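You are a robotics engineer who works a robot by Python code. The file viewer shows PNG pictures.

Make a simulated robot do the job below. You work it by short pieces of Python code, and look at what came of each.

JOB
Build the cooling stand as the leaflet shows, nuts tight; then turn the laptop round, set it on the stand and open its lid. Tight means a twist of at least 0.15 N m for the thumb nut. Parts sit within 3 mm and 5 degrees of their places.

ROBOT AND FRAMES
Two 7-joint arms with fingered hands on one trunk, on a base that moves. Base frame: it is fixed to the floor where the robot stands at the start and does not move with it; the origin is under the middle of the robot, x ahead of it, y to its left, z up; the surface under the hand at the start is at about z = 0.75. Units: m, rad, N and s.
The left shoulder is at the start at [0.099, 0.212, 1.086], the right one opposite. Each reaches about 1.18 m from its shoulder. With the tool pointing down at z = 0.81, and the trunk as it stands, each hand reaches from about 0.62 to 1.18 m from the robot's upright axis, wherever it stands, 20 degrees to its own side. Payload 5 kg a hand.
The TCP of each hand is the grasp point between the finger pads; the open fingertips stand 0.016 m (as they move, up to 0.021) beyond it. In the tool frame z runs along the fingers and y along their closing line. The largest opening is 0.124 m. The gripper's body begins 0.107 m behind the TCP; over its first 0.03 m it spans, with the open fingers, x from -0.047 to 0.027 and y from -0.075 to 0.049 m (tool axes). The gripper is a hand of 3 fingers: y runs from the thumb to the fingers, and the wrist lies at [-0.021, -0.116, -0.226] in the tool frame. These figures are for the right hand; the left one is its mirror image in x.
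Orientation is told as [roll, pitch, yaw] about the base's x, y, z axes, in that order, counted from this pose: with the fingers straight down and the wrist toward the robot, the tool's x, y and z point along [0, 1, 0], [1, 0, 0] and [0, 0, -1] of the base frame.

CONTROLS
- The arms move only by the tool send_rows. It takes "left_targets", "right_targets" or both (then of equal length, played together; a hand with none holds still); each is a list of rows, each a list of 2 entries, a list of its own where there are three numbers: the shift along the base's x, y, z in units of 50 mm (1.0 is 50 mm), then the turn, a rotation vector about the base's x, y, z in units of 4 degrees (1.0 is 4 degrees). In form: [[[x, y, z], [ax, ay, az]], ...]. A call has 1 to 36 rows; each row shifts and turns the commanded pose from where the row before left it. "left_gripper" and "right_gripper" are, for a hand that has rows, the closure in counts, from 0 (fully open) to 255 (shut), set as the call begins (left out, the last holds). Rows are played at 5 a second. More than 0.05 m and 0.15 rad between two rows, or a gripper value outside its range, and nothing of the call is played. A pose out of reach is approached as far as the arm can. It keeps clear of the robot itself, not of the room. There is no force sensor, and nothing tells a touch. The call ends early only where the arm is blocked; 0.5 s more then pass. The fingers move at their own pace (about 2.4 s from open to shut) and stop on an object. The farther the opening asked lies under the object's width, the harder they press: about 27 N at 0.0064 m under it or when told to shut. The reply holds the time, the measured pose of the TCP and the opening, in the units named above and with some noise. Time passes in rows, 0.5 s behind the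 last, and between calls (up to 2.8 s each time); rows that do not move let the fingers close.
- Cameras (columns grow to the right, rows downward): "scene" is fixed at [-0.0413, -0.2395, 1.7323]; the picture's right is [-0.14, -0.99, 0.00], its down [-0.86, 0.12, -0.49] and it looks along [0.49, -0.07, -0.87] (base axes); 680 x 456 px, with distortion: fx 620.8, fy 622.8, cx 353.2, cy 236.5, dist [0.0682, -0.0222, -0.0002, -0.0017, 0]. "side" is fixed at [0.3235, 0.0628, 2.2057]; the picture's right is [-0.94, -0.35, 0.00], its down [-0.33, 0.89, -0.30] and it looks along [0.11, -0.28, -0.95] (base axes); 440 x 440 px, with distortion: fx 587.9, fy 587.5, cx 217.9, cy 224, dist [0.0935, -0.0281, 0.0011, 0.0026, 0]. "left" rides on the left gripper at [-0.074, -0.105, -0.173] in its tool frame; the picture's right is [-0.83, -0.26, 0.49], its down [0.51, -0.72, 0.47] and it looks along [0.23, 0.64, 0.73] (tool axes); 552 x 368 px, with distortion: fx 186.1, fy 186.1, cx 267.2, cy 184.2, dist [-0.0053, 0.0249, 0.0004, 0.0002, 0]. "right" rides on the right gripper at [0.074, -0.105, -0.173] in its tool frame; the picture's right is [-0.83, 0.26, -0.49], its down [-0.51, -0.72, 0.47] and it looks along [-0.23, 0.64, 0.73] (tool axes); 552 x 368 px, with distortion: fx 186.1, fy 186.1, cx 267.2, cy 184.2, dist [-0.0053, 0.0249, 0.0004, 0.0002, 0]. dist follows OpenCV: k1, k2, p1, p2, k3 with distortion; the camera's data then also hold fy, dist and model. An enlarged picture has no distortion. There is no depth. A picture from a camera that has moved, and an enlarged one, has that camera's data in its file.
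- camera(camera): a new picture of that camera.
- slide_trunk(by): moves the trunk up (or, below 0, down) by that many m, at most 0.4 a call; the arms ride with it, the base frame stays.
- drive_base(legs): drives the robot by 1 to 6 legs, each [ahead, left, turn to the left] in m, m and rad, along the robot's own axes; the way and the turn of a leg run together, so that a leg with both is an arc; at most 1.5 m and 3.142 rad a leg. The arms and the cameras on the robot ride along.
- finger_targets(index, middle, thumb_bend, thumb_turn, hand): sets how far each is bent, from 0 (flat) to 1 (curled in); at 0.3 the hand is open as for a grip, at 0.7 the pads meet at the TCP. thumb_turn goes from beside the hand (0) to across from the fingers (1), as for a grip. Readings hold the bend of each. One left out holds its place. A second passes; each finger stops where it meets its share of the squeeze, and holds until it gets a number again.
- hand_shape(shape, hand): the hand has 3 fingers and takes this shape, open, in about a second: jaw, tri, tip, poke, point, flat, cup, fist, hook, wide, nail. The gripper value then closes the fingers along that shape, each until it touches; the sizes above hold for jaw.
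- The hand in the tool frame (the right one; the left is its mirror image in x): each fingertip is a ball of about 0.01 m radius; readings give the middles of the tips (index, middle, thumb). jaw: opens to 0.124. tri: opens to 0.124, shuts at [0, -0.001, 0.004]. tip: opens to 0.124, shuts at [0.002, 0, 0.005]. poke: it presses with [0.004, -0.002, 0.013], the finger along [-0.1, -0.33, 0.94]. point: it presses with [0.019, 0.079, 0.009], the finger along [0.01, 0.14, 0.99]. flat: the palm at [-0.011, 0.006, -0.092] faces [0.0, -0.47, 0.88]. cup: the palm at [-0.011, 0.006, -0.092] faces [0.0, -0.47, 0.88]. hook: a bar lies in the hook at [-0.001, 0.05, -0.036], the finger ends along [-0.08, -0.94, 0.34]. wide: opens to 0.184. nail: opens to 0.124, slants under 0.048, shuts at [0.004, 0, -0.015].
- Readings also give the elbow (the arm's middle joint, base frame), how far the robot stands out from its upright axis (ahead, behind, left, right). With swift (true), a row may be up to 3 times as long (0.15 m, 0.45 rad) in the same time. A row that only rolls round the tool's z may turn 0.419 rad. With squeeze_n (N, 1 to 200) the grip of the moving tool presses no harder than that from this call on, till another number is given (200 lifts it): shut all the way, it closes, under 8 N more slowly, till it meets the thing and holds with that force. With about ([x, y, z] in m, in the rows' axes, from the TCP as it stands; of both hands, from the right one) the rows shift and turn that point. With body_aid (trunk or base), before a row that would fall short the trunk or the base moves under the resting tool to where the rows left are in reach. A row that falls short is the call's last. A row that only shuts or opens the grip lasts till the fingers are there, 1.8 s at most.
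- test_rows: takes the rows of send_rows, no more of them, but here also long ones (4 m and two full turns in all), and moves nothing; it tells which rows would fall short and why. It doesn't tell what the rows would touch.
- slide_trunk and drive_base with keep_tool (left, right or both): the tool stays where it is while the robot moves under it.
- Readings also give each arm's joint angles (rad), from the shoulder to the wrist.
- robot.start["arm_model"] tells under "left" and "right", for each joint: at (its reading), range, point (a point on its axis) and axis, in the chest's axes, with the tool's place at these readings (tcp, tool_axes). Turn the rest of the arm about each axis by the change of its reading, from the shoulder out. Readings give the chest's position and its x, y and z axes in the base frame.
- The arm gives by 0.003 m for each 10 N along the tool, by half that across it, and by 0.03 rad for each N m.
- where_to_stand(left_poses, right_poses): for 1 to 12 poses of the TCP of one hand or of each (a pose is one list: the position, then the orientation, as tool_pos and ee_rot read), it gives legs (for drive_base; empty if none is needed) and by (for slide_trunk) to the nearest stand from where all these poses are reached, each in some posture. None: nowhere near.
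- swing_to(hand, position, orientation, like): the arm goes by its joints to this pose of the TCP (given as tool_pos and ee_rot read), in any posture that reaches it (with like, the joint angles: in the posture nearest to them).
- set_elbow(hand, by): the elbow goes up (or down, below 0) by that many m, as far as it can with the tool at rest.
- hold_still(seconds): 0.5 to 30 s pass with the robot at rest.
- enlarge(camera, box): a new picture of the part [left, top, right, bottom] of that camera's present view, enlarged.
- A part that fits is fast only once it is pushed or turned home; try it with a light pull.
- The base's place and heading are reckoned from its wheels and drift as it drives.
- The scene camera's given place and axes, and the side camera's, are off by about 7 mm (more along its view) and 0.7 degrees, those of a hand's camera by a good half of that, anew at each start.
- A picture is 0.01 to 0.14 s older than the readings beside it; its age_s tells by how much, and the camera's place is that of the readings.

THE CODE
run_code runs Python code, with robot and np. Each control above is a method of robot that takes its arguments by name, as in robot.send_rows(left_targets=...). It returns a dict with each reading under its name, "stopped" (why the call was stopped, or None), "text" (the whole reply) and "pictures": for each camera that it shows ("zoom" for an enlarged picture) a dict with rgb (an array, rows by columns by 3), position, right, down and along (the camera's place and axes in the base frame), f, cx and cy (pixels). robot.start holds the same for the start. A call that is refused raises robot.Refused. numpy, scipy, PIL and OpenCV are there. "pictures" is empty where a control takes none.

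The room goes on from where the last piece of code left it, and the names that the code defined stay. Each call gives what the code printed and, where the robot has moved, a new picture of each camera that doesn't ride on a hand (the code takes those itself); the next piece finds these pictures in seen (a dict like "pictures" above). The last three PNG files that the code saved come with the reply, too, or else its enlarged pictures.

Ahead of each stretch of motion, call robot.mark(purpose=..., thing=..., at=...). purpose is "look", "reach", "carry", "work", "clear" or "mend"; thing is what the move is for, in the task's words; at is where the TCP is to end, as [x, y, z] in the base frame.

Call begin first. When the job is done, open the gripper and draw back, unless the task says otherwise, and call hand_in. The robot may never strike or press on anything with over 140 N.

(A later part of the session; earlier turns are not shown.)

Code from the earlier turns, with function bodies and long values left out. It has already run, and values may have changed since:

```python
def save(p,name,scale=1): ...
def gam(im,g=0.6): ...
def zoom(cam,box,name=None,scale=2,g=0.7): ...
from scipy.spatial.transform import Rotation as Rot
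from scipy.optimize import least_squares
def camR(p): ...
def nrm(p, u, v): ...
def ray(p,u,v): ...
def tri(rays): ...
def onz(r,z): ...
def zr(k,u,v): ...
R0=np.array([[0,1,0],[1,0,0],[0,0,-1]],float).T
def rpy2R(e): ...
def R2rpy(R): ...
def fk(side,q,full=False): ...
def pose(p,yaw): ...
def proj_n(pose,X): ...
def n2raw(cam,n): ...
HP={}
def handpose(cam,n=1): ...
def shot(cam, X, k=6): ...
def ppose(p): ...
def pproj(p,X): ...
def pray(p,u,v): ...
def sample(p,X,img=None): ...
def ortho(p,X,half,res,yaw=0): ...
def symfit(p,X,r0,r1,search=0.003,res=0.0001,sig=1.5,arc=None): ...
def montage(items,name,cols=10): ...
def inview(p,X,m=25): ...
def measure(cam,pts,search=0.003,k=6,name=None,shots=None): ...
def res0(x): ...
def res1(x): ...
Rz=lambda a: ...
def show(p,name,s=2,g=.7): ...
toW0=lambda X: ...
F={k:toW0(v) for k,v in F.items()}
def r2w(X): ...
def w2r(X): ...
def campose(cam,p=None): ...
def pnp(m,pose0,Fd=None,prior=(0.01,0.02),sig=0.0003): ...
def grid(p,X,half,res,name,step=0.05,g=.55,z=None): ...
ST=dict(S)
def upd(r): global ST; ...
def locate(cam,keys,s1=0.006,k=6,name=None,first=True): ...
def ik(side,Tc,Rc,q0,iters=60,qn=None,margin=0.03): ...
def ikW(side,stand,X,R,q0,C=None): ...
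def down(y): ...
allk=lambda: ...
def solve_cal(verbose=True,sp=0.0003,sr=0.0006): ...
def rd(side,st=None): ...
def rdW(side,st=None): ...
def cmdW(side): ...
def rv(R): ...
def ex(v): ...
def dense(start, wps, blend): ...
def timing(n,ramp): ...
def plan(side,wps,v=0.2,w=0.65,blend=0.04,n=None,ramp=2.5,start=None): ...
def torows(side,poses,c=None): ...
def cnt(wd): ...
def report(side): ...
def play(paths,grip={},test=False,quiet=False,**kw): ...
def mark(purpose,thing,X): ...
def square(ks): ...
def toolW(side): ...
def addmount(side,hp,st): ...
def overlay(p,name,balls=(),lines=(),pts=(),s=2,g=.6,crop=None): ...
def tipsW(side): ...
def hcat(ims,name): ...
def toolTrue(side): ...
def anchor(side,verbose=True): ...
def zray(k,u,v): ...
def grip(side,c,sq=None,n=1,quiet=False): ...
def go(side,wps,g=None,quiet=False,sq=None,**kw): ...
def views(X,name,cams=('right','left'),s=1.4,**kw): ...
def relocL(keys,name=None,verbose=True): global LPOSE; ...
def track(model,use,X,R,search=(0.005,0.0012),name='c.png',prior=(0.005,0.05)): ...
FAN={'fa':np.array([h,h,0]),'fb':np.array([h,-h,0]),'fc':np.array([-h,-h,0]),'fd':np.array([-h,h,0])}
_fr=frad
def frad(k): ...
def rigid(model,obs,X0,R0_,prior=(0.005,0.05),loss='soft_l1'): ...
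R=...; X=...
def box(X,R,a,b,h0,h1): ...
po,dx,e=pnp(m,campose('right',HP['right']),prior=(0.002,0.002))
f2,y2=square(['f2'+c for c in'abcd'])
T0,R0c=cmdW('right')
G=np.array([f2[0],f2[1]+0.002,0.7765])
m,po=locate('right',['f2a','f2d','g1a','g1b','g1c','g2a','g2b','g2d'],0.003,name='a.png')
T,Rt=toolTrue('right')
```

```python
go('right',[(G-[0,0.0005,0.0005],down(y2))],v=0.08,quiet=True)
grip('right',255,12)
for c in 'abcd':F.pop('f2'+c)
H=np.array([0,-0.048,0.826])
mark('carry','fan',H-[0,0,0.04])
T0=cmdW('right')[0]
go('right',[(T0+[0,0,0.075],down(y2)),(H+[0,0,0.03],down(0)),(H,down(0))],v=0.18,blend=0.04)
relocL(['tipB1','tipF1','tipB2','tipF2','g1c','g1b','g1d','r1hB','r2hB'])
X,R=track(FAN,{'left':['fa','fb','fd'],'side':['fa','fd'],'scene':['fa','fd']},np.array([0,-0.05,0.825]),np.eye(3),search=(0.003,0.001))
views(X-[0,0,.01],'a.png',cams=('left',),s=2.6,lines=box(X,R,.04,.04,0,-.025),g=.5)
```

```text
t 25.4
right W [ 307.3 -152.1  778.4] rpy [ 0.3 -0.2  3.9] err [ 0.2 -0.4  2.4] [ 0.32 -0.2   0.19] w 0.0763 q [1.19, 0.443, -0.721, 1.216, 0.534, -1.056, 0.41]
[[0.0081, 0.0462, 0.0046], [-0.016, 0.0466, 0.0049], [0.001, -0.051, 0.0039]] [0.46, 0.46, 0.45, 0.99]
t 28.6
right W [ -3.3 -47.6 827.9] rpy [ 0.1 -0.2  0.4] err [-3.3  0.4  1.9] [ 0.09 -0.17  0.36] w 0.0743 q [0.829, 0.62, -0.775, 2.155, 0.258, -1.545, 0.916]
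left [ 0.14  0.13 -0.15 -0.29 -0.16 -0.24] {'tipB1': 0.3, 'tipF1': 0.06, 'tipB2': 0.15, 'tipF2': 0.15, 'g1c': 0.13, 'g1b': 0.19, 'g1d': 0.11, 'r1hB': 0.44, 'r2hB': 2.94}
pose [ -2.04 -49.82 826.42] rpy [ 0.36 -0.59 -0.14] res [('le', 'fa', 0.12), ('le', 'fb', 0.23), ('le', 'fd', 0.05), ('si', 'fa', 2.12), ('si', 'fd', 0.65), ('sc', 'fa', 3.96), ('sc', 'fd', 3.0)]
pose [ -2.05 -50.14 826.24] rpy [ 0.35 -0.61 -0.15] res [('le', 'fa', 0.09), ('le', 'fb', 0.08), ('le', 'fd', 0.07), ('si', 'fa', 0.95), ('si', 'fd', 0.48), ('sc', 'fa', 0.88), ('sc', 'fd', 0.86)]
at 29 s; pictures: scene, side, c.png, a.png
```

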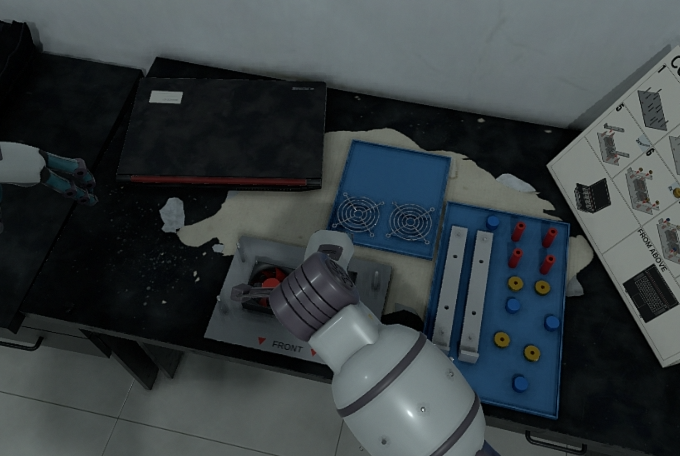

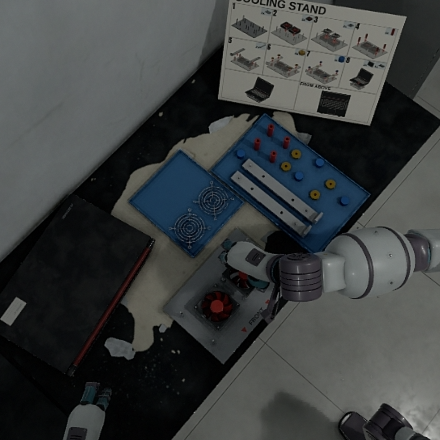

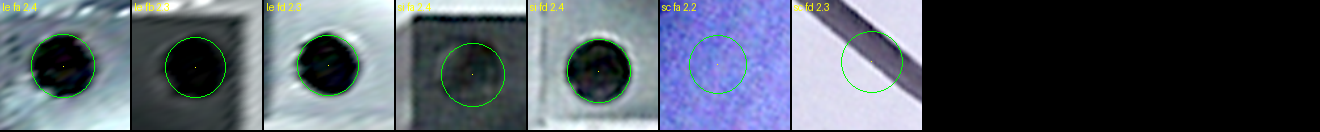

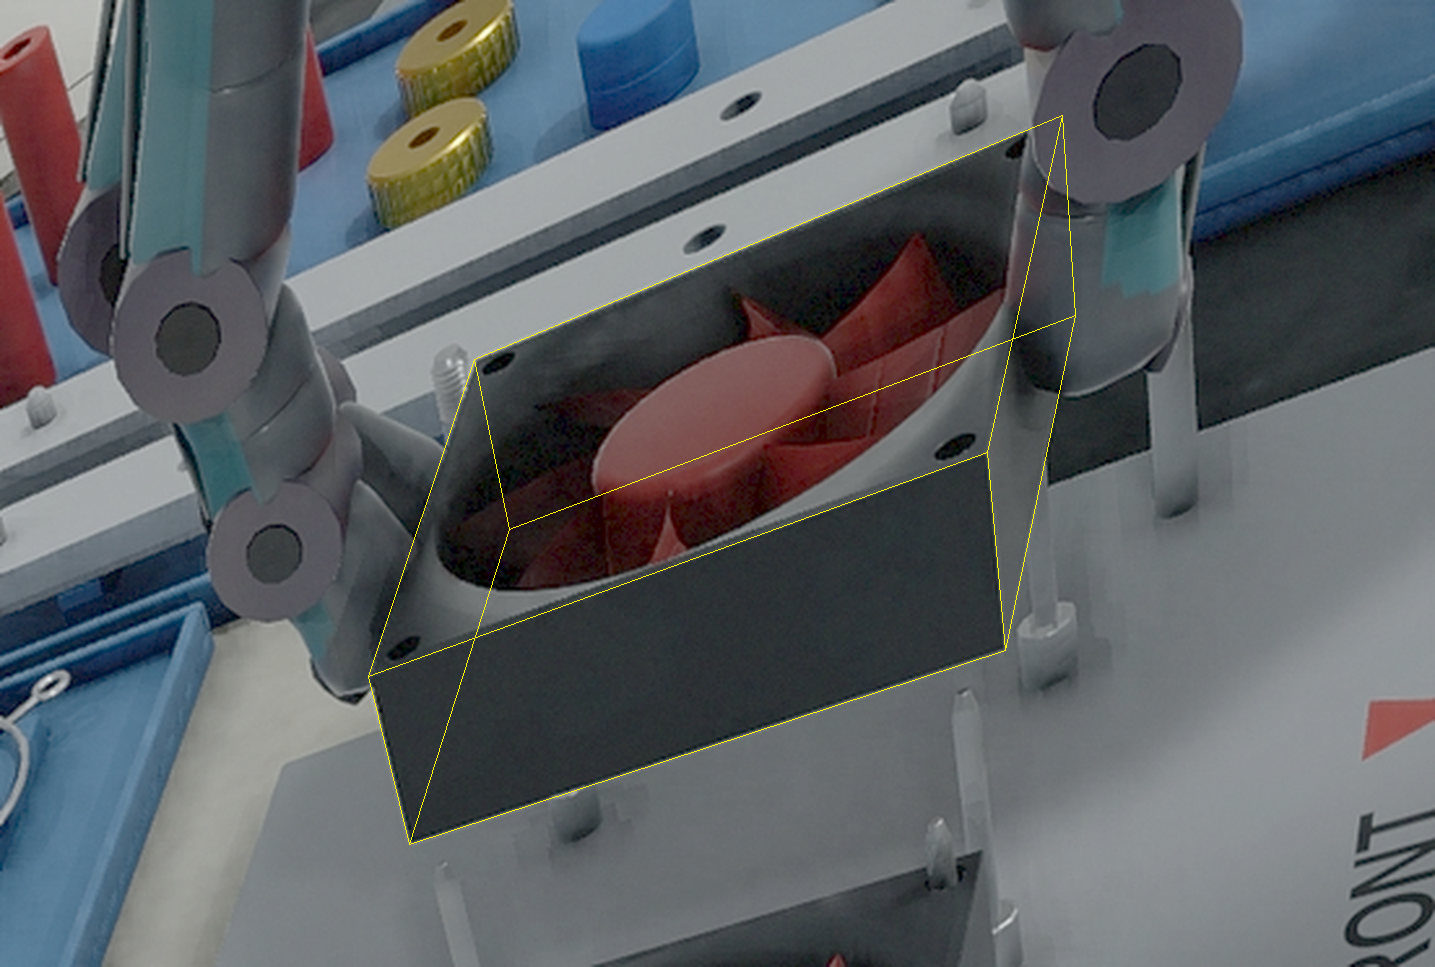

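```python
def enc(side='right'):
    handpose(side);T,R=toolW(side);c=cmdW(side);print('enc err',((T-c[0])*1000).round(2),np.degrees(rv(R@c[1].T)).round(2));return T,R
enc()
upd(robot.hold_still(seconds=0.5));report('right');enc()
relocL(['tipB1','tipF1','tipB2','tipF2','g1c','g1b','g1d','r1hB','r2hF','r1hF','n1'])
X,R=track(FAN,{'left':['fa','fb','fd'],'side':['fd']},X,R,search=(0.003,0.001))
```

```text
enc err [-2.06  0.33  0.54] [ 0.04 -0.04  0.29]
right W [ -3.4 -47.6 828.2] rpy [ 0.1 -0.2  0.4] err [-3.4  0.4  2.2] [ 0.09 -0.17  0.36] w 0.0743 q [0.829, 0.62, -0.775, 2.155, 0.258, -1.545, 0.916]
enc err [-2.08  0.27  0.77] [ 0.08 -0.04  0.31]
left [-0.11  0.12 -0.01  0.01  0.09  0.01] {'tipB1': 0.15, 'tipF1': 0.08, 'tipB2': 0.14, 'tipF2': 0.12, 'g1c': 0.13, 'g1b': 0.17, 'g1d': 0.26, 'r1hB': 0.57, 'r2hF': 0.02, 'r1hF': 0.15, 'n1': 0.43}
pose [ -2.12 -49.92 826.6 ] rpy [ 0.38 -0.53 -0.17] res [('le', 'fa', 0.0), ('le', 'fb', 0.0), ('le', 'fd', 0.1), ('si', 'fd', 0.19)]
pose [ -2.12 -49.92 826.6 ] rpy [ 0.37 -0.52 -0.18] res [('le', 'fa', 0.02), ('le', 'fb', 0.0), ('le', 'fd', 0.08), ('si', 'fd', 0.19)]
at 29 s; pictures: scene, side, c.png
```

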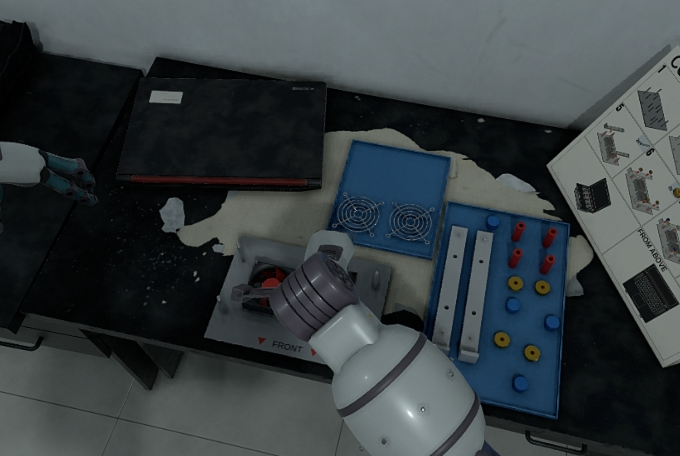

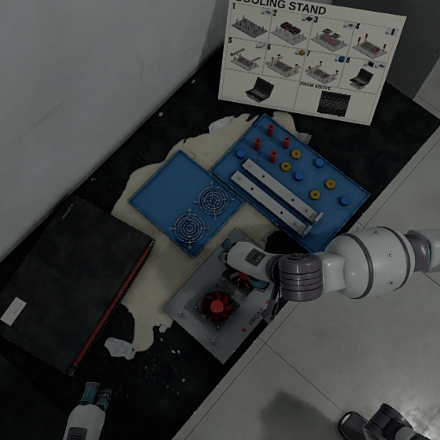

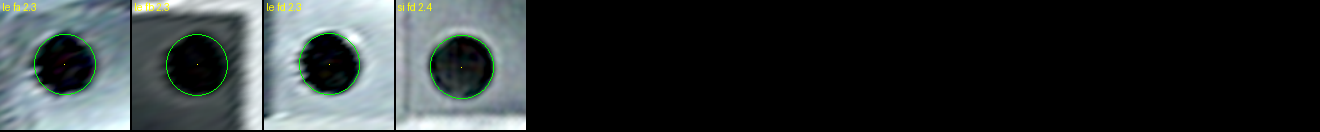

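```python
HELD={}
def hold(X,R,side='right'):
    T,Rt=toolW(side);HELD[side]=(Rt.T@(X-T),Rt.T@R);print('in tool',(HELD[side][0]*1000).round(2),np.degrees(rv(HELD[side][1]@R0.T@R0@R0)).round(2))
def part(side='right'):
    handpose(side);T,Rt=toolW(side);a,b=HELD[side];return T+Rt@a,Rt@b
def aim(Xd,Rd,side='right',gain=1.0):
    # command that puts the held part at (Xd,Rd), from the present true pose
    X,R=part(side);T,Rt=toolW(side);a,b=HELD[side]
    Rn=Rd@b.T;Tn=Xd-Rn@a;c=cmdW(side)
    return c[0]+(Tn-T),ex(rv(Rn@Rt.T))@c[1]
def where(side='right'):
    X,R=part(side);print('part',(X*1000).round(2),np.degrees(Rot.from_matrix(R).as_euler('xyz')).round(2));return X,R
hold(X+[-0.0001,0,0],R)
I3=np.eye(3)
go('right',[aim(np.array([0,-0.05,0.8215]),I3)],v=0.03,quiet=True);enc();where()
```

```text
in tool [-2.18 -0.15  0.16] [-0.49  0.29  0.49]
enc err [-0.84  0.47  0.65] [ 0.32 -0.06  0.1 ]
part [  1.23 -49.8  821.37] [ 0.24 -0.02 -0.21]
at 30 s; pictures: scene, side
```

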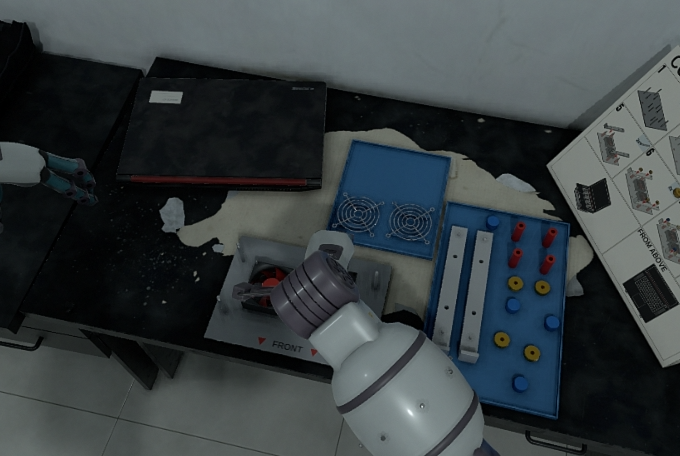

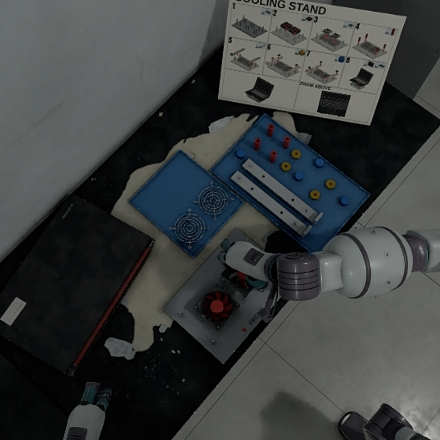

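```python
c=cmdW('right')
go('right',[(c[0]+[-0.0009,-0.0002,-0.0013],c[1])],v=0.03,quiet=True);enc();X,R=where()
if np.hypot(X[0],X[1]+0.05)<0.0009:
    c=cmdW('right')
    go('right',[(c[0]+[-X[0]*.5,0,0.7865-X[2]],c[1])],v=0.04,quiet=True);enc();X,R=where()
    views([0,-0.05,0.775],'a.png',cams=('left',),s=2.6,lines=box(np.array([0,-0.05,0.7867]),np.eye(3),.04,.04,0,-.025),g=.5)
```

```text
enc err [-1.46  0.2   0.01] [ 0.38 -0.03  0.16]
part [ -0.29 -50.27 819.43] [ 0.3   0.   -0.15]
enc err [-2.85 -0.94  1.37] [ 0.34 -0.12  0.26]
part [ -1.53 -51.41 787.85] [ 0.26 -0.09 -0.06]
at 32 s; pictures: scene, side, a.png
```

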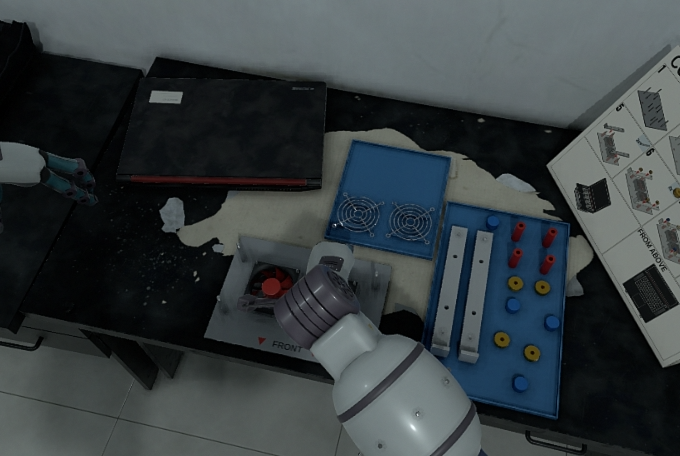

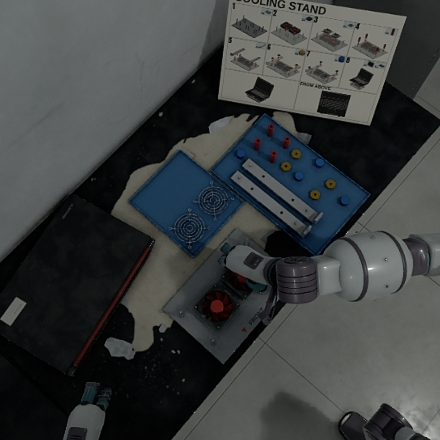

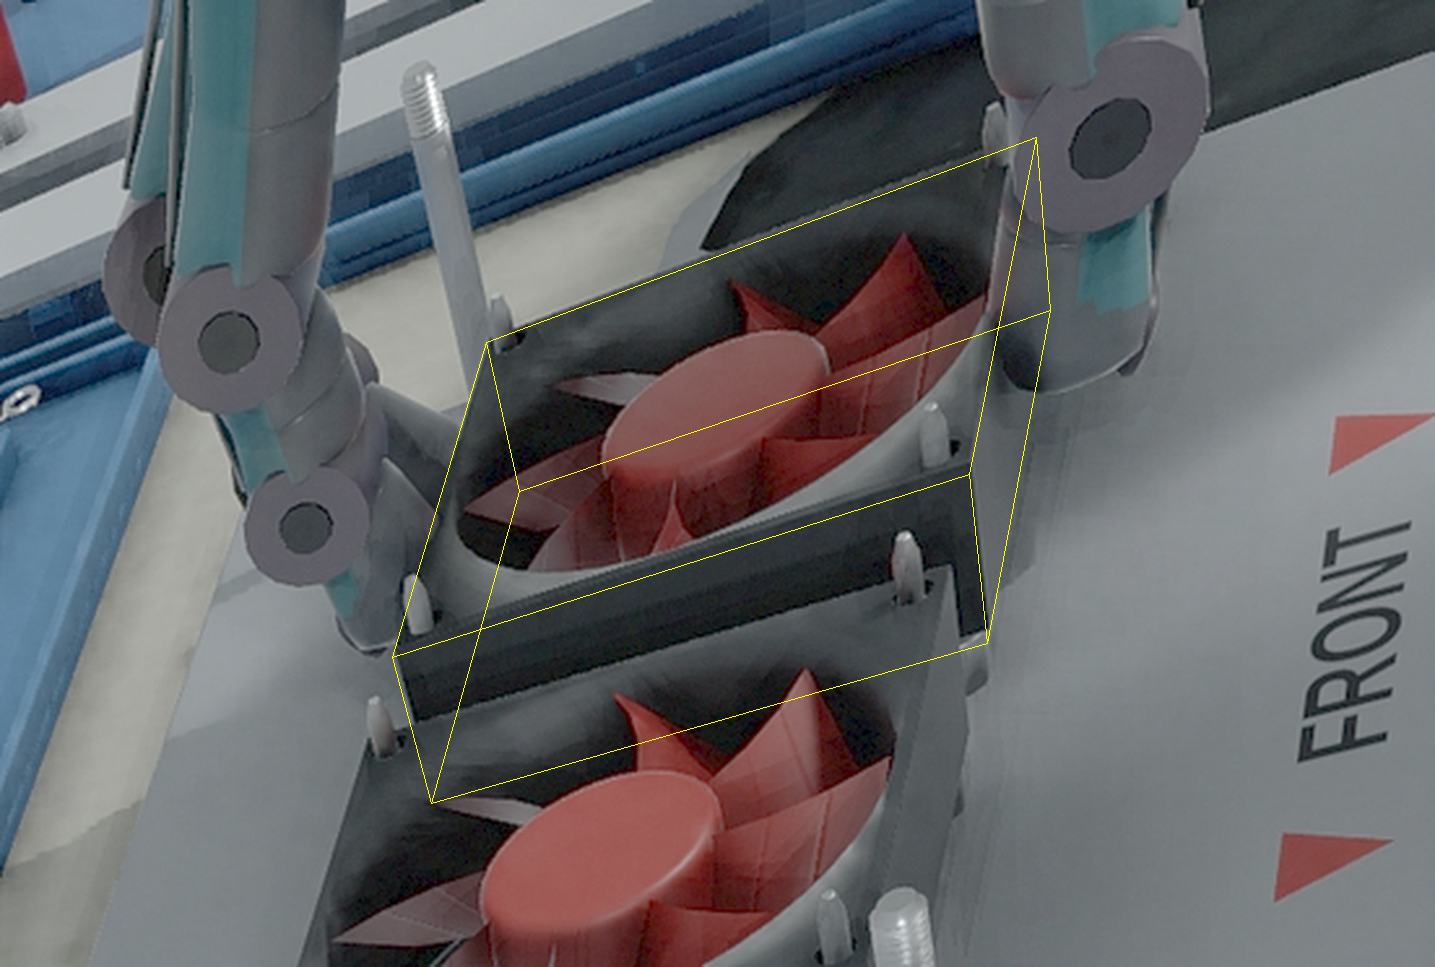

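```python
c=cmdW('right')
go('right',[(c[0]+[0.0008,0.0005,-0.0012],c[1])],v=0.03,quiet=True);enc();where()
T0,R0c=cmdW('right')
mark('clear','fan',T0+[0,0,0.05])
grip('right',cnt(0.094),quiet=True)
g1,yg1=square(['g1'+c for c in'abcd']);g2,yg2=square(['g2'+c for c in'abcd']);print(g1,np.degrees(yg1),g2,np.degrees(yg2))
G=g1+[0,0.003,0.035]
mark('reach','grille',g1)
go('right',[(T0+[0,0,0.06],R0c),(G+[0,0,0.04],down(yg1)),(G,down(yg1))],v=0.2,blend=0.04);enc()
print(ST['right_fingertips'])
m=measure('side',{k:F[k] for k in F if k[:4]=='post' or k[:3]=='tip'},0.002,name='b.png')
for k in m: print(k,((m[k]['W']-F[k])*1000).round(2))
views(g1,'a.png',cams=('left',),s=2.6,g=.5)
```

```text
enc err [-1.89 -0.85  0.89] [ 0.28 -0.26  0.22]
part [  0.23 -50.81 786.18] [ 0.2  -0.22 -0.09]
[ 0.1892 -0.058   0.7586] -2.993828431078064 [ 0.1937 -0.1552  0.7585] 1.8728351498062386
t 36.2
right W [186.2 -55.9 794. ] rpy [ 0.3 -0.1 -2.8] err [-3.  -0.9  0.4] [ 0.26 -0.12  0.2 ] w 0.0943 q [1.045, 0.457, -0.773, 1.637, 0.312, -1.333, 0.787]
enc err [-2.58 -0.53  0.57] [ 0.19 -0.18  0.3 ]
[[0.0085, 0.0558, 0.0041], [-0.0152, 0.0568, 0.005], [0.0002, -0.0576, 0.0036]]
postBL [0.17 0.01 0.  ]
postBR [3.73 0.33 0.  ]
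postFL [0.21 0.06 0.  ]
postFR [-0.15 -0.39  0.  ]
tipB1 [ 0.13 -0.07  0.  ]
tipB2 [0.17 0.04 0.  ]
tipB3 [-0.18 -0.06  0.  ]
tipB4 [ 0.2  -0.15  0.  ]
tipF1 [ 0.07 -0.04  0.  ]
tipF2 [0.15 0.04 0.  ]
tipF3 [0.04 0.02 0.  ]
tipF4 [-0.   -0.01  0.  ]
at 36 s; pictures: scene, side, b.png, a.png
```

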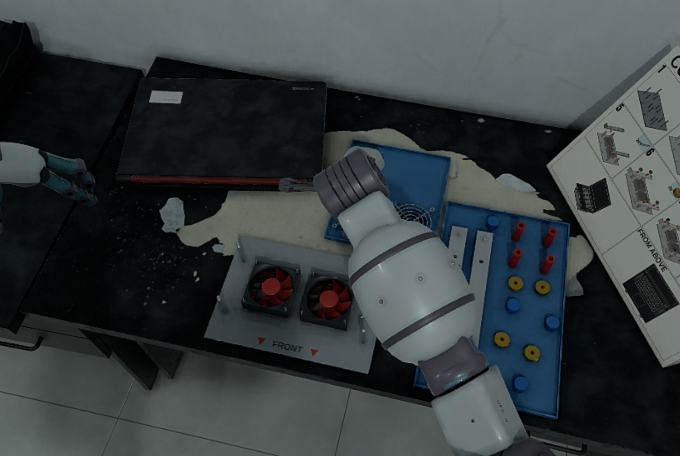

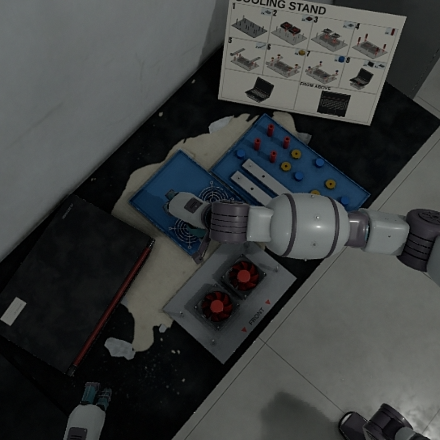

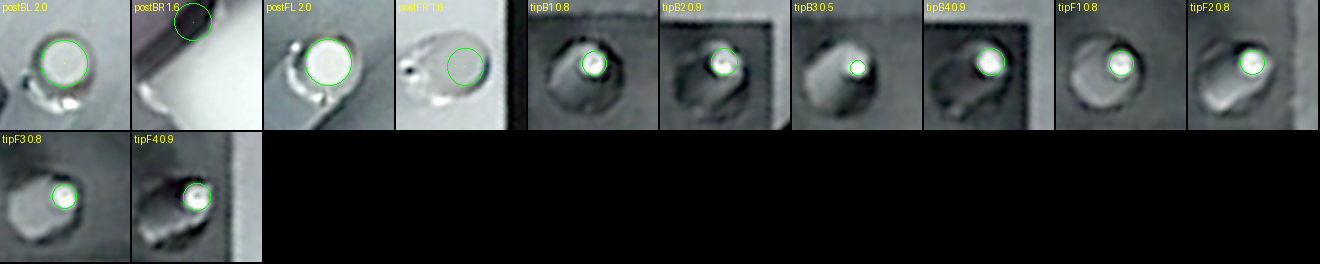

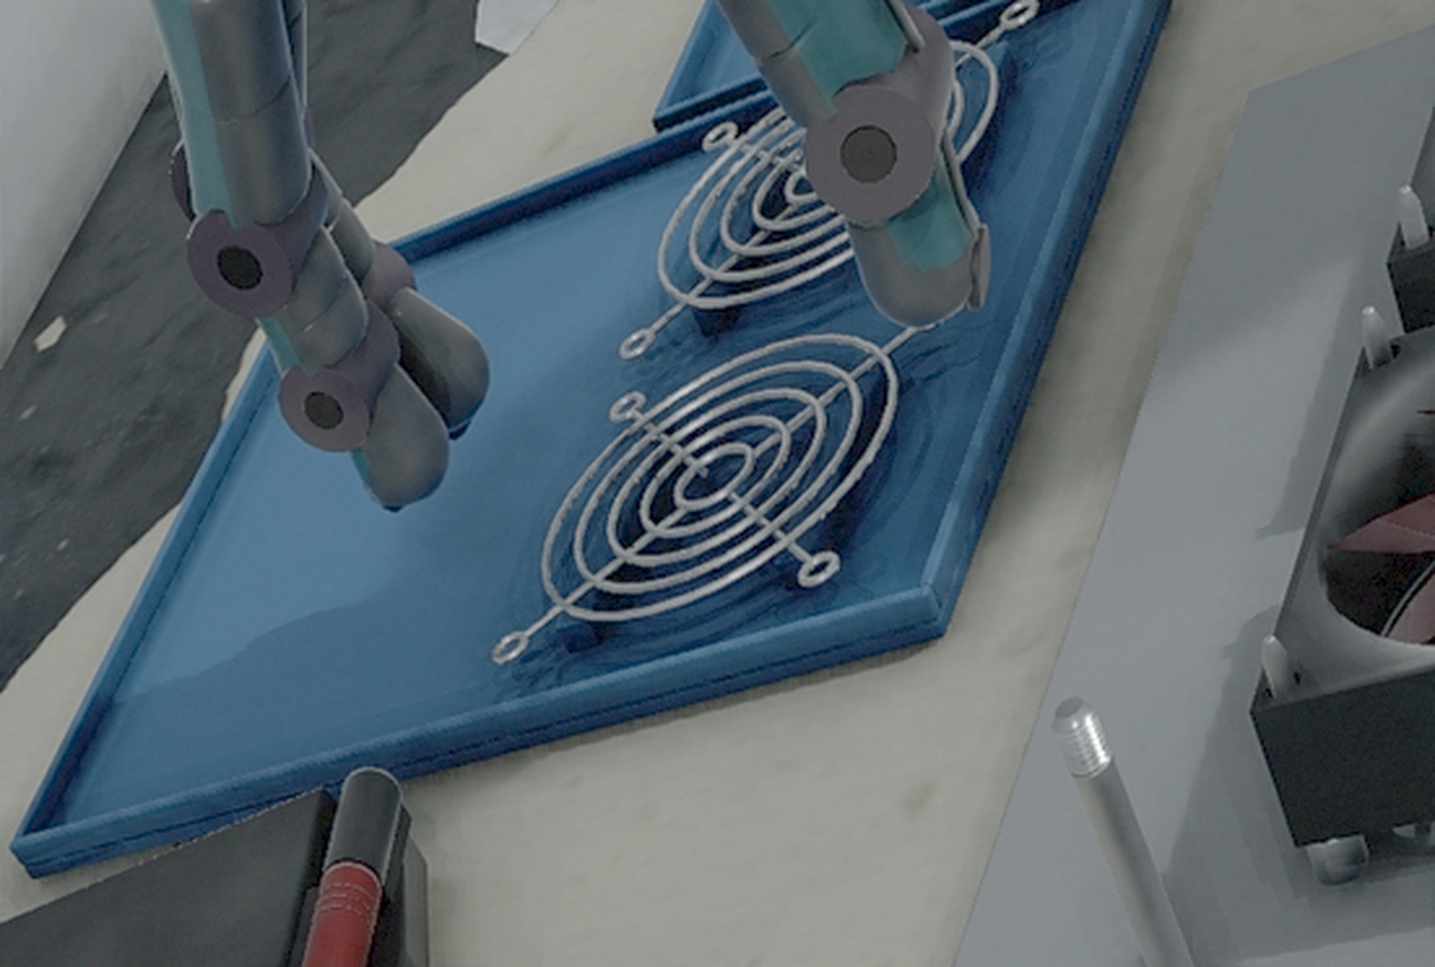

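```python
m,po=locate('right',['g1a','g1d','g1b','g2a','g2b','g2c','postBR','tipB2','tipB3','tipB4','postBL','r1hB'],0.003,name='a.png')
T,Rt=toolTrue('right');print(T*1000,(T-cmdW('right')[0])*1000,np.degrees(rv(Rt@cmdW('right')[1].T)),'enc-true',(toolW('right')[0]-T)*1000)
def circ(X,r_,R=None,n=60):
    t=np.linspace(0,2*np.pi,n)[:,None];R=np.eye(3) if R is None else R
    return np.array(X)+r_*(np.cos(t)*R[:,0]+np.sin(t)*R[:,1])
L=[circ(g1,0.0375),[[0.1335,-0.01,0.757],[0.1335,-0.2,0.757]],[[0.1305,-0.01,0.757],[0.1305,-0.2,0.757]]]
views(g1+[-0.02,0,0],'b.png',cams=('left',),s=2.6,g=.5,lines=L)
views(g1+[-0.035,0.025,0],'c.png',cams=('right',),s=2.6,g=.5,lines=L)
```

```text
locate right 5 rms 0.18 bad ['g1b', 'g2a']
[188.0424 -55.1892 793.5157] [-1.1812 -0.206  -0.0397] [-0.0159 -0.7529  0.1719] enc-true [-1.3949 -0.3196  0.6124]
at 36 s; pictures: a.png, b.png, c.png
```

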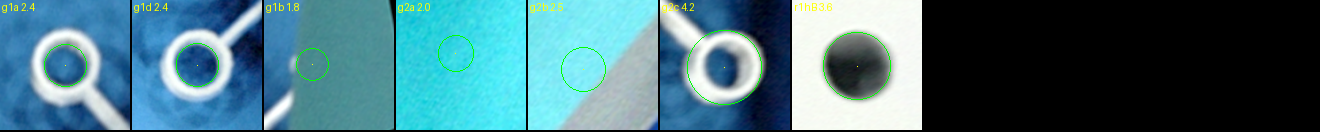

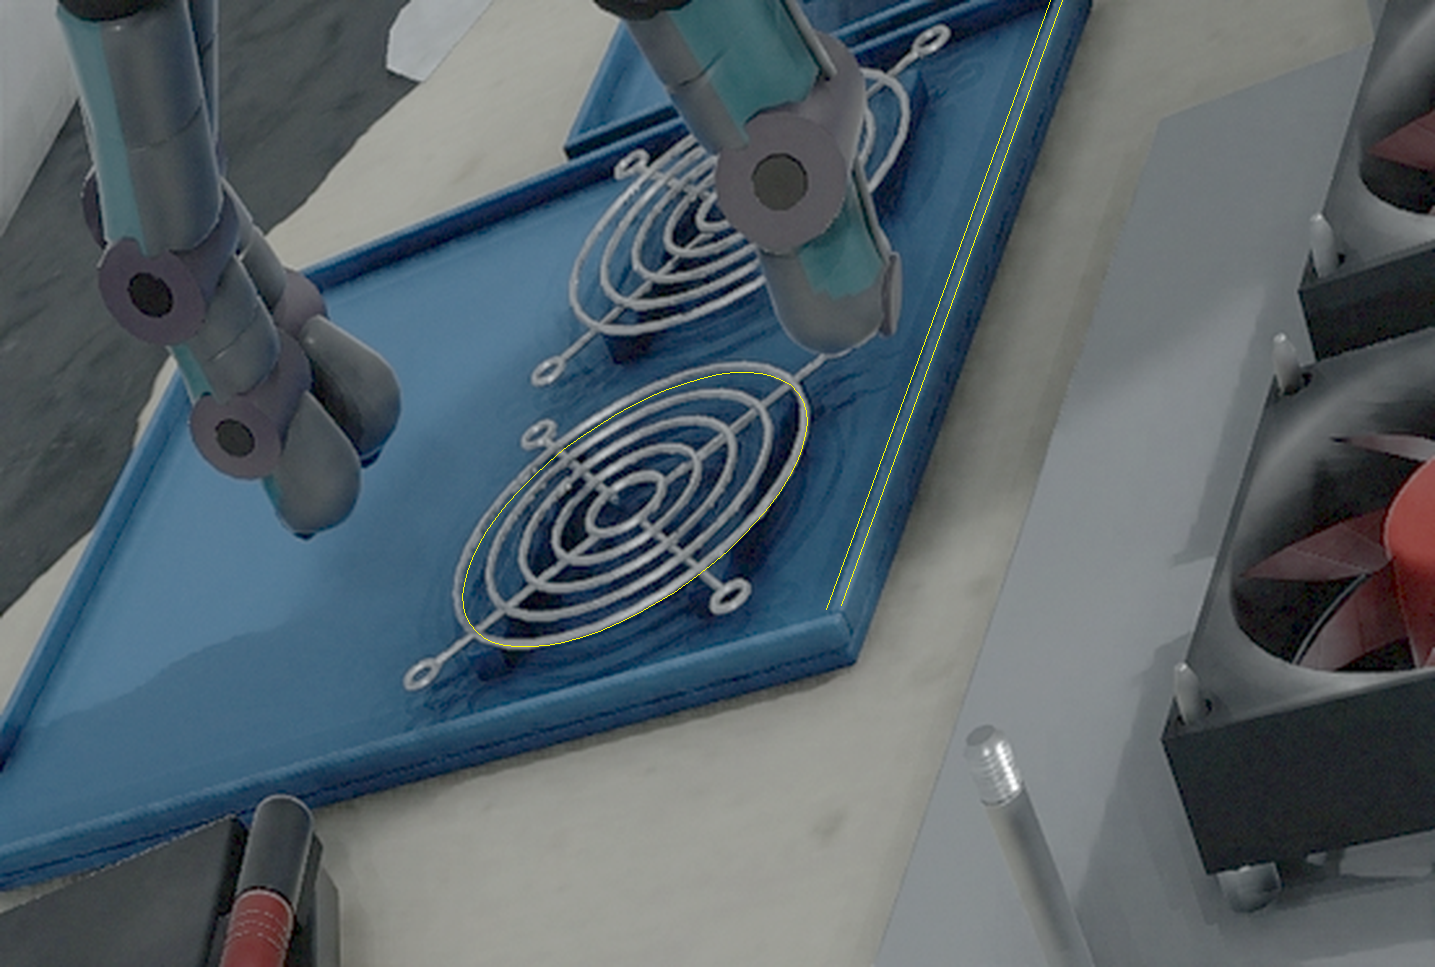

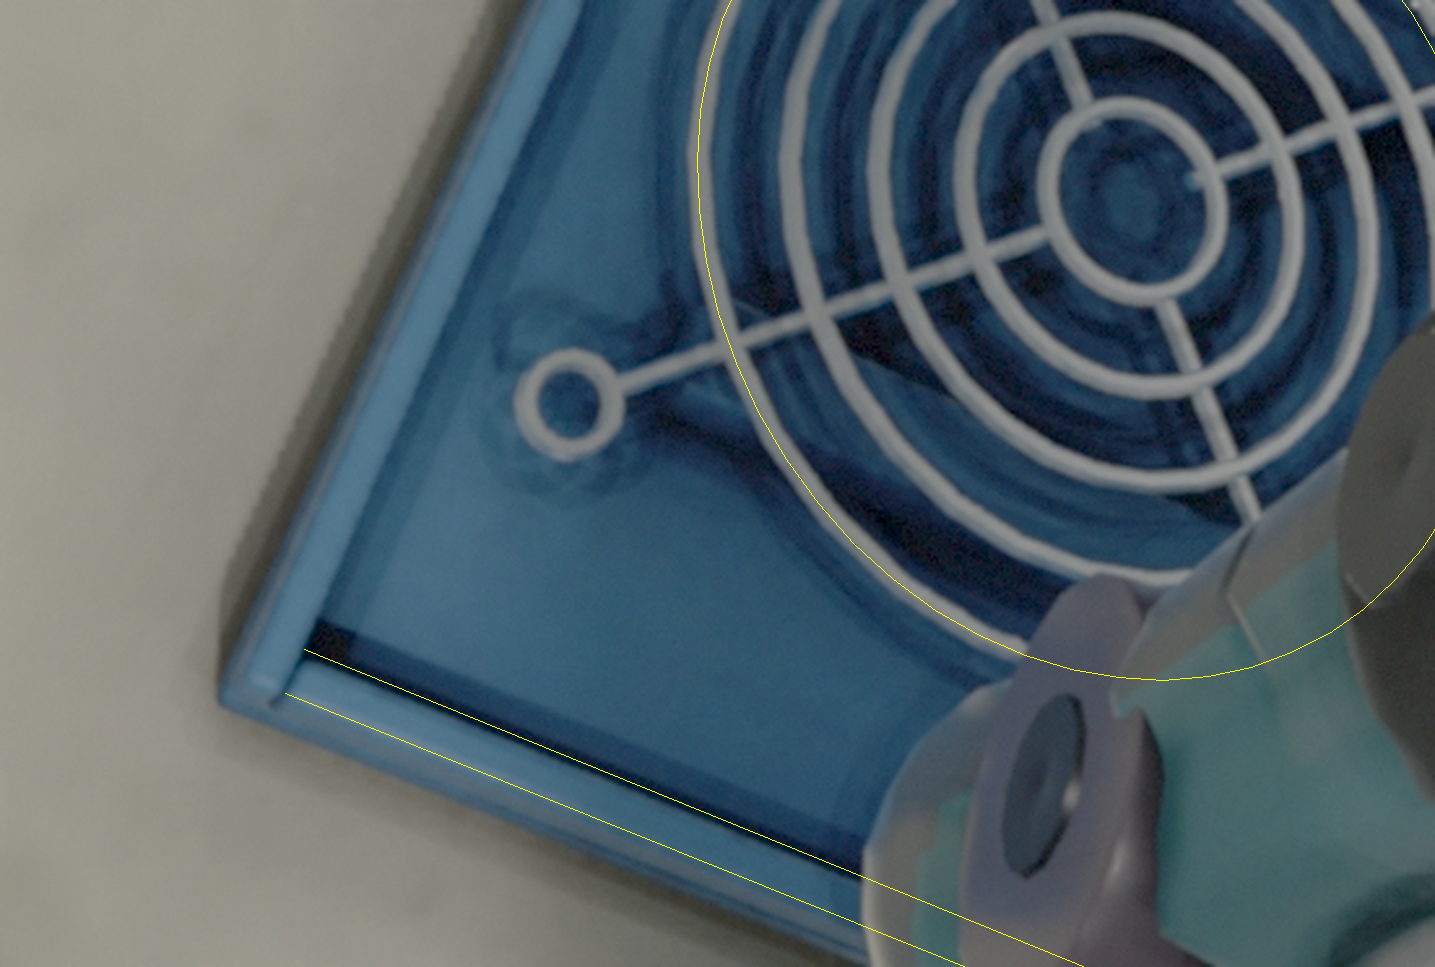

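```python
def locR(keys,s=0.003,name='c.png',side='right',k=6):
    handpose(side);po0=campose(side,HP[side])
    sh=[];m=measure(side,{q:F[q] for q in keys},s,shots=sh,k=k)
    def fit(m):
        ks=list(m);X=np.array([F[q] for q in ks]);n=np.array([m[q]['n'] for q in ks]);T0=toolW(side)[0]
        def mk(x): R=ex(x[3:]);return T0+R@(po0[0]-T0)+x[:3],R@po0[1]
        def f(x): return np.r_[((proj_n(mk(x),X)-n)*np.linalg.norm(X-po0[0],axis=1)[:,None]/0.00012).ravel()]
        def g(x):
            r=f(x).reshape(-1,2);e=np.linalg.norm(r,axis=1)+1e-9
            return np.r_[(r*(np.sqrt(np.log1p(e**2/4)*4)/e)[:,None]).ravel(),x[:3]/0.0015,x[3:]/0.002]
        d=np.median([F[q]-m[q]['W'] for q in ks],0)
        o=least_squares(g,np.r_[d,0,0,0],x_scale=0.001)
        return mk(o.x),o.x,dict(zip(ks,np.linalg.norm(f(o.x).reshape(-1,2),axis=1)*0.12))
    po,x,e=fit(m)
    if name: montage([(q+' %.1f e%.2f'%(v['r']*1000,e[q]),v['vis']) for q,v in m.items()],name)
    m={q:v for q,v in m.items() if e[q]<0.45};po,x,e=fit(m)
    HP[side]['Wpose']=po
    T,Rt=toolTrue(side);c=cmdW(side)
    print('locR',list(m),'true-enc',(x*1000).round(2));print('  true',(T*1000).round(2),np.degrees(R2rpy(Rt)).round(2),'true-cmd',((T-c[0])*1000).round(2),np.degrees(rv(Rt@c[1].T)).round(2))
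    OFFS[side]=(T-toolW(side)[0],Rt@toolW(side)[1].T)
    return T,Rt
OFFS={}
T,Rt=locR(['g1a','g1d','g2c','r1hB'])
tp=[T+Rt@t for t in np.array([[0.0088,0.0565,0.0050],[-0.016,0.057,0.0052],[0,-0.0577,0.0036]])]
views(np.mean(tp,0),'a.png',cams=('left',),s=2.6,g=.5,balls=[(tp[0],.0096),(tp[1],.0096),(tp[2],.0106)])
print(np.array(tp)*1000)
```

```text
locR ['g1a', 'g1d', 'g2c', 'r1hB'] true-enc [ 1.47  0.46 -0.16  0.59 -0.34 -1.25]
  true [188.11 -55.05 793.97] [ 0.23 -0.19 -2.76] true-cmd [-1.11 -0.07  0.41] [ 0.22 -0.2   0.23]
[[244.9886 -48.966  789.1906]
 [244.2937 -73.7603 788.8917]
 [130.4931 -52.2568 790.1812]]
at 36 s; pictures: c.png, a.png
```

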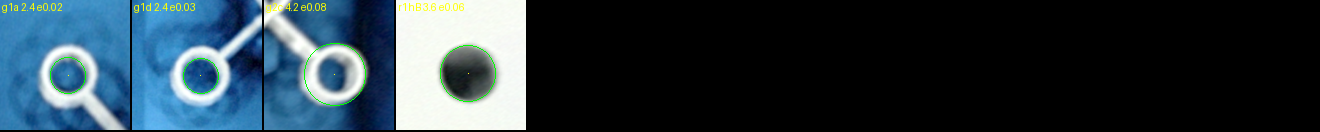

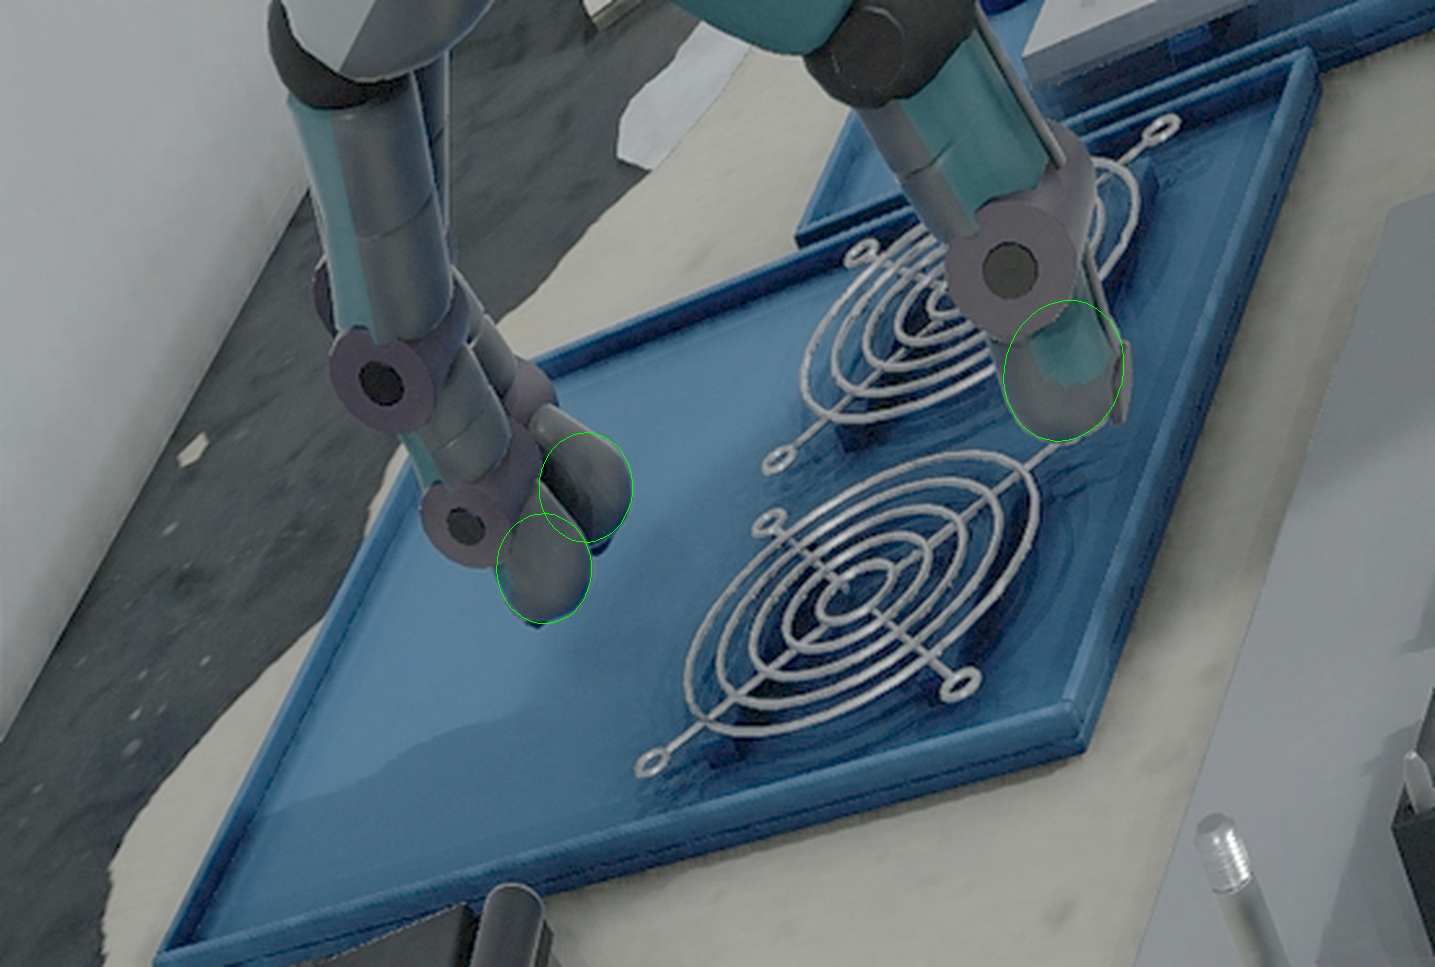

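```python
anchor('right')
Ry=lambda a:ex([0,a,0]);Rx=lambda a:ex([a,0,0])
Rg=Rz(yg1)@Ry(np.radians(-0.9))@R0
def gp(c,yw,x,z,lat=0.002): return np.array([x,c[1]+(x-c[0])*np.tan(yw)+lat,z])
mark('reach','grille',gp(g1,yg1,0.2024,0.766))
go('right',[(gp(g1,yg1,0.1989,0.782),Rg,0.006),(gp(g1,yg1,0.1989,0.7695),Rg,0.001),(gp(g1,yg1,0.2056,0.7695),Rg)],v=0.025)
T,Rt=locR(['g2c','r1hB','r2hB'])
tp=[T+Rt@t for t in np.array([[0.0088,0.0565,0.0050],[-0.016,0.057,0.0052],[0,-0.0577,0.0036]])];print(np.array(tp)*1000)
views(g1,'a.png',cams=('left',),s=2.6,g=.5,lines=[circ(g1,0.0375)])
```

```text
anchor right [188.11 -55.05 793.97] [ 0.23 -0.19 -2.76] shift [-1.11 -0.07  0.41] [ 0.22 -0.2   0.23]
t 38.4
right W [205.8 -56.6 769.5] rpy [-0.1 -0.7 -3.1] err [0.2 0.2 0. ] [-0.07  0.16 -0.14] w 0.0943 q [1.047, 0.431, -0.78, 1.557, 0.283, -1.272, 0.782]
locR ['g2c', 'r1hB', 'r2hB'] true-enc [ 2.21 -0.46  0.7   0.03 -0.32 -1.05]
  true [206.19 -56.33 769.52] [ 0.03 -0.75 -3.25] true-cmd [0.59 0.51 0.02] [ 0.04  0.15 -0.26]
[[263.1589 -50.7563 765.2648]
 [262.2531 -75.5447 765.0588]
 [148.635  -53.0599 765.1667]]
at 38 s; pictures: scene, side, c.png, a.png
```

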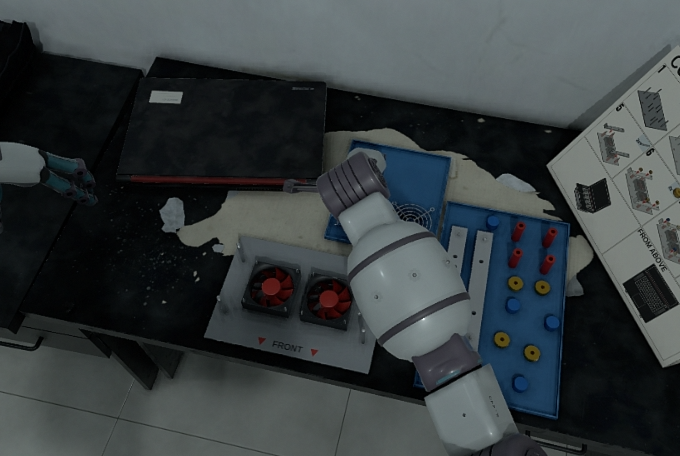

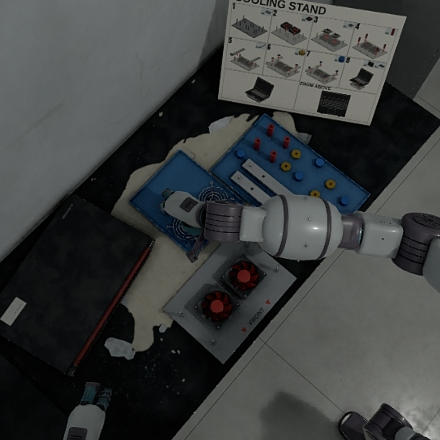

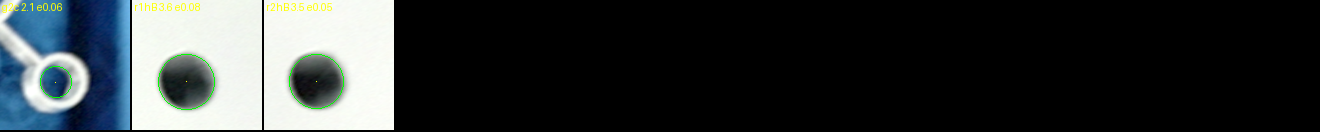

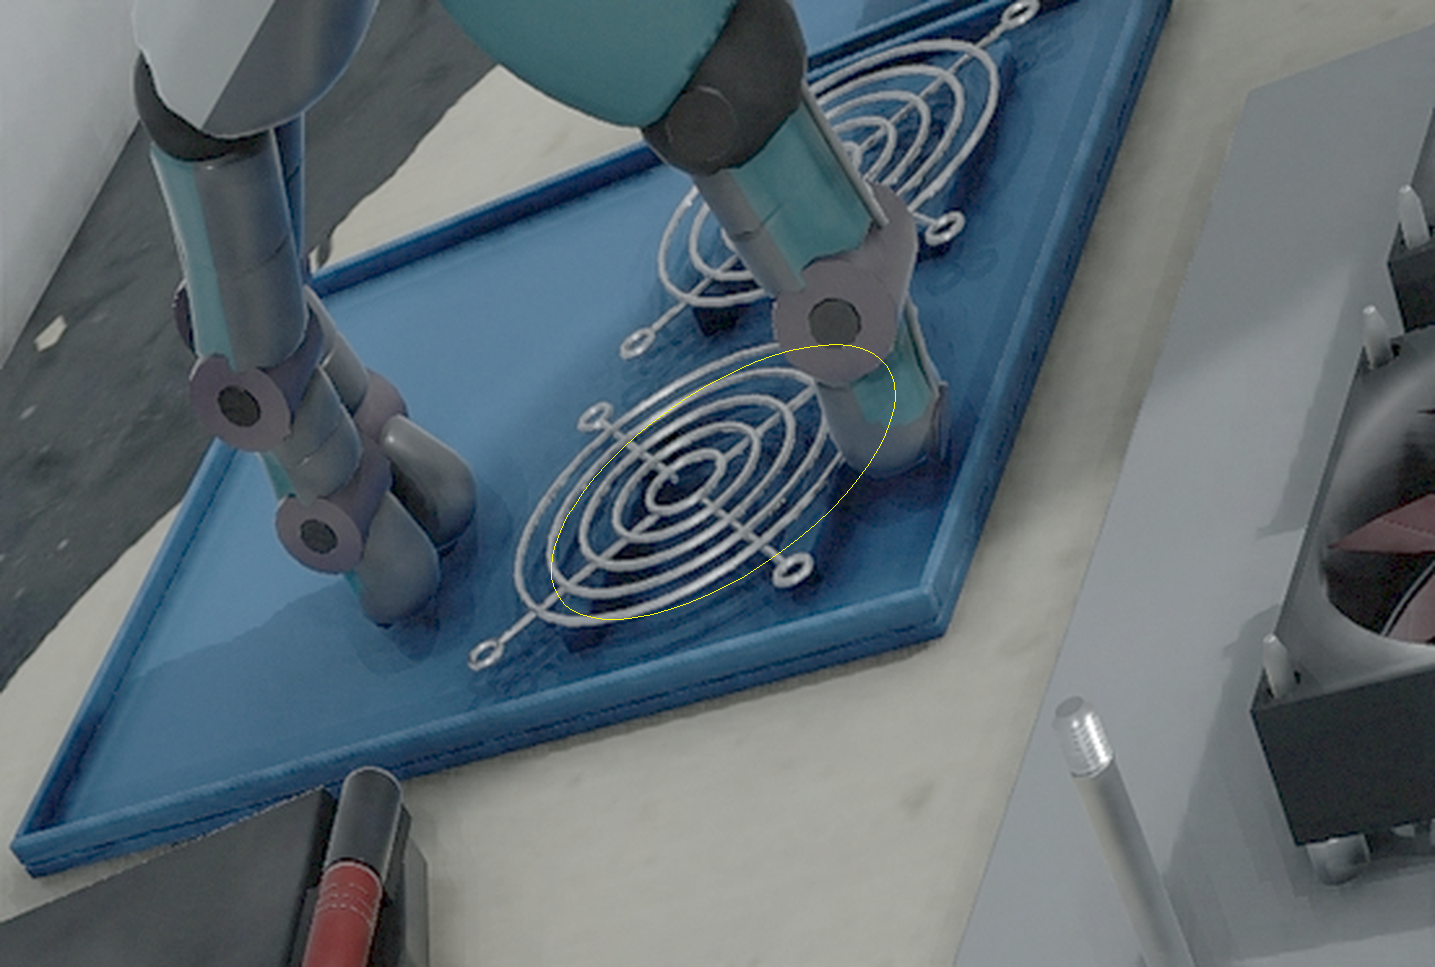

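```python
go('right',[(gp(g1,yg1,0.2025,0.7688),Rg,0.001),(gp(g1,yg1,0.2020,0.7660),Rg)],v=0.02)
grip('right',255,6)
enc()
views(g1+[0.012,0,0],'a.png',cams=('left',),s=2.6,g=.5)
views(g1+[0.012,0,0],'b.png',cams=('right',),s=2.2,g=.5,k=4)
```

```text
t 39.1
right W [200.4 -57.2 766.7] rpy [ 0.  -1.  -3.2] err [-1.6 -0.6  0.7] [ 0.03 -0.07 -0.25] w 0.0944 q [1.037, 0.435, -0.78, 1.566, 0.276, -1.271, 0.787]
t 39.8
right W [201.4 -56.  766.7] rpy [-0.  -0.7 -3.1] err [-0.6  0.6  0.7] [-0.01  0.16 -0.14] w 0.0819 q [1.038, 0.435, -0.78, 1.564, 0.279, -1.272, 0.785]
[[0.0093, 0.0472, 0.0055], [-0.0156, 0.0502, 0.0048], [-0.0006, -0.0527, 0.0041]] [0.45, 0.44, 0.43, 0.99]
enc err [-2.33  0.19  0.5 ] [ 0.01  0.25 -0.25]
at 40 s; pictures: scene, side, a.png, b.png
```

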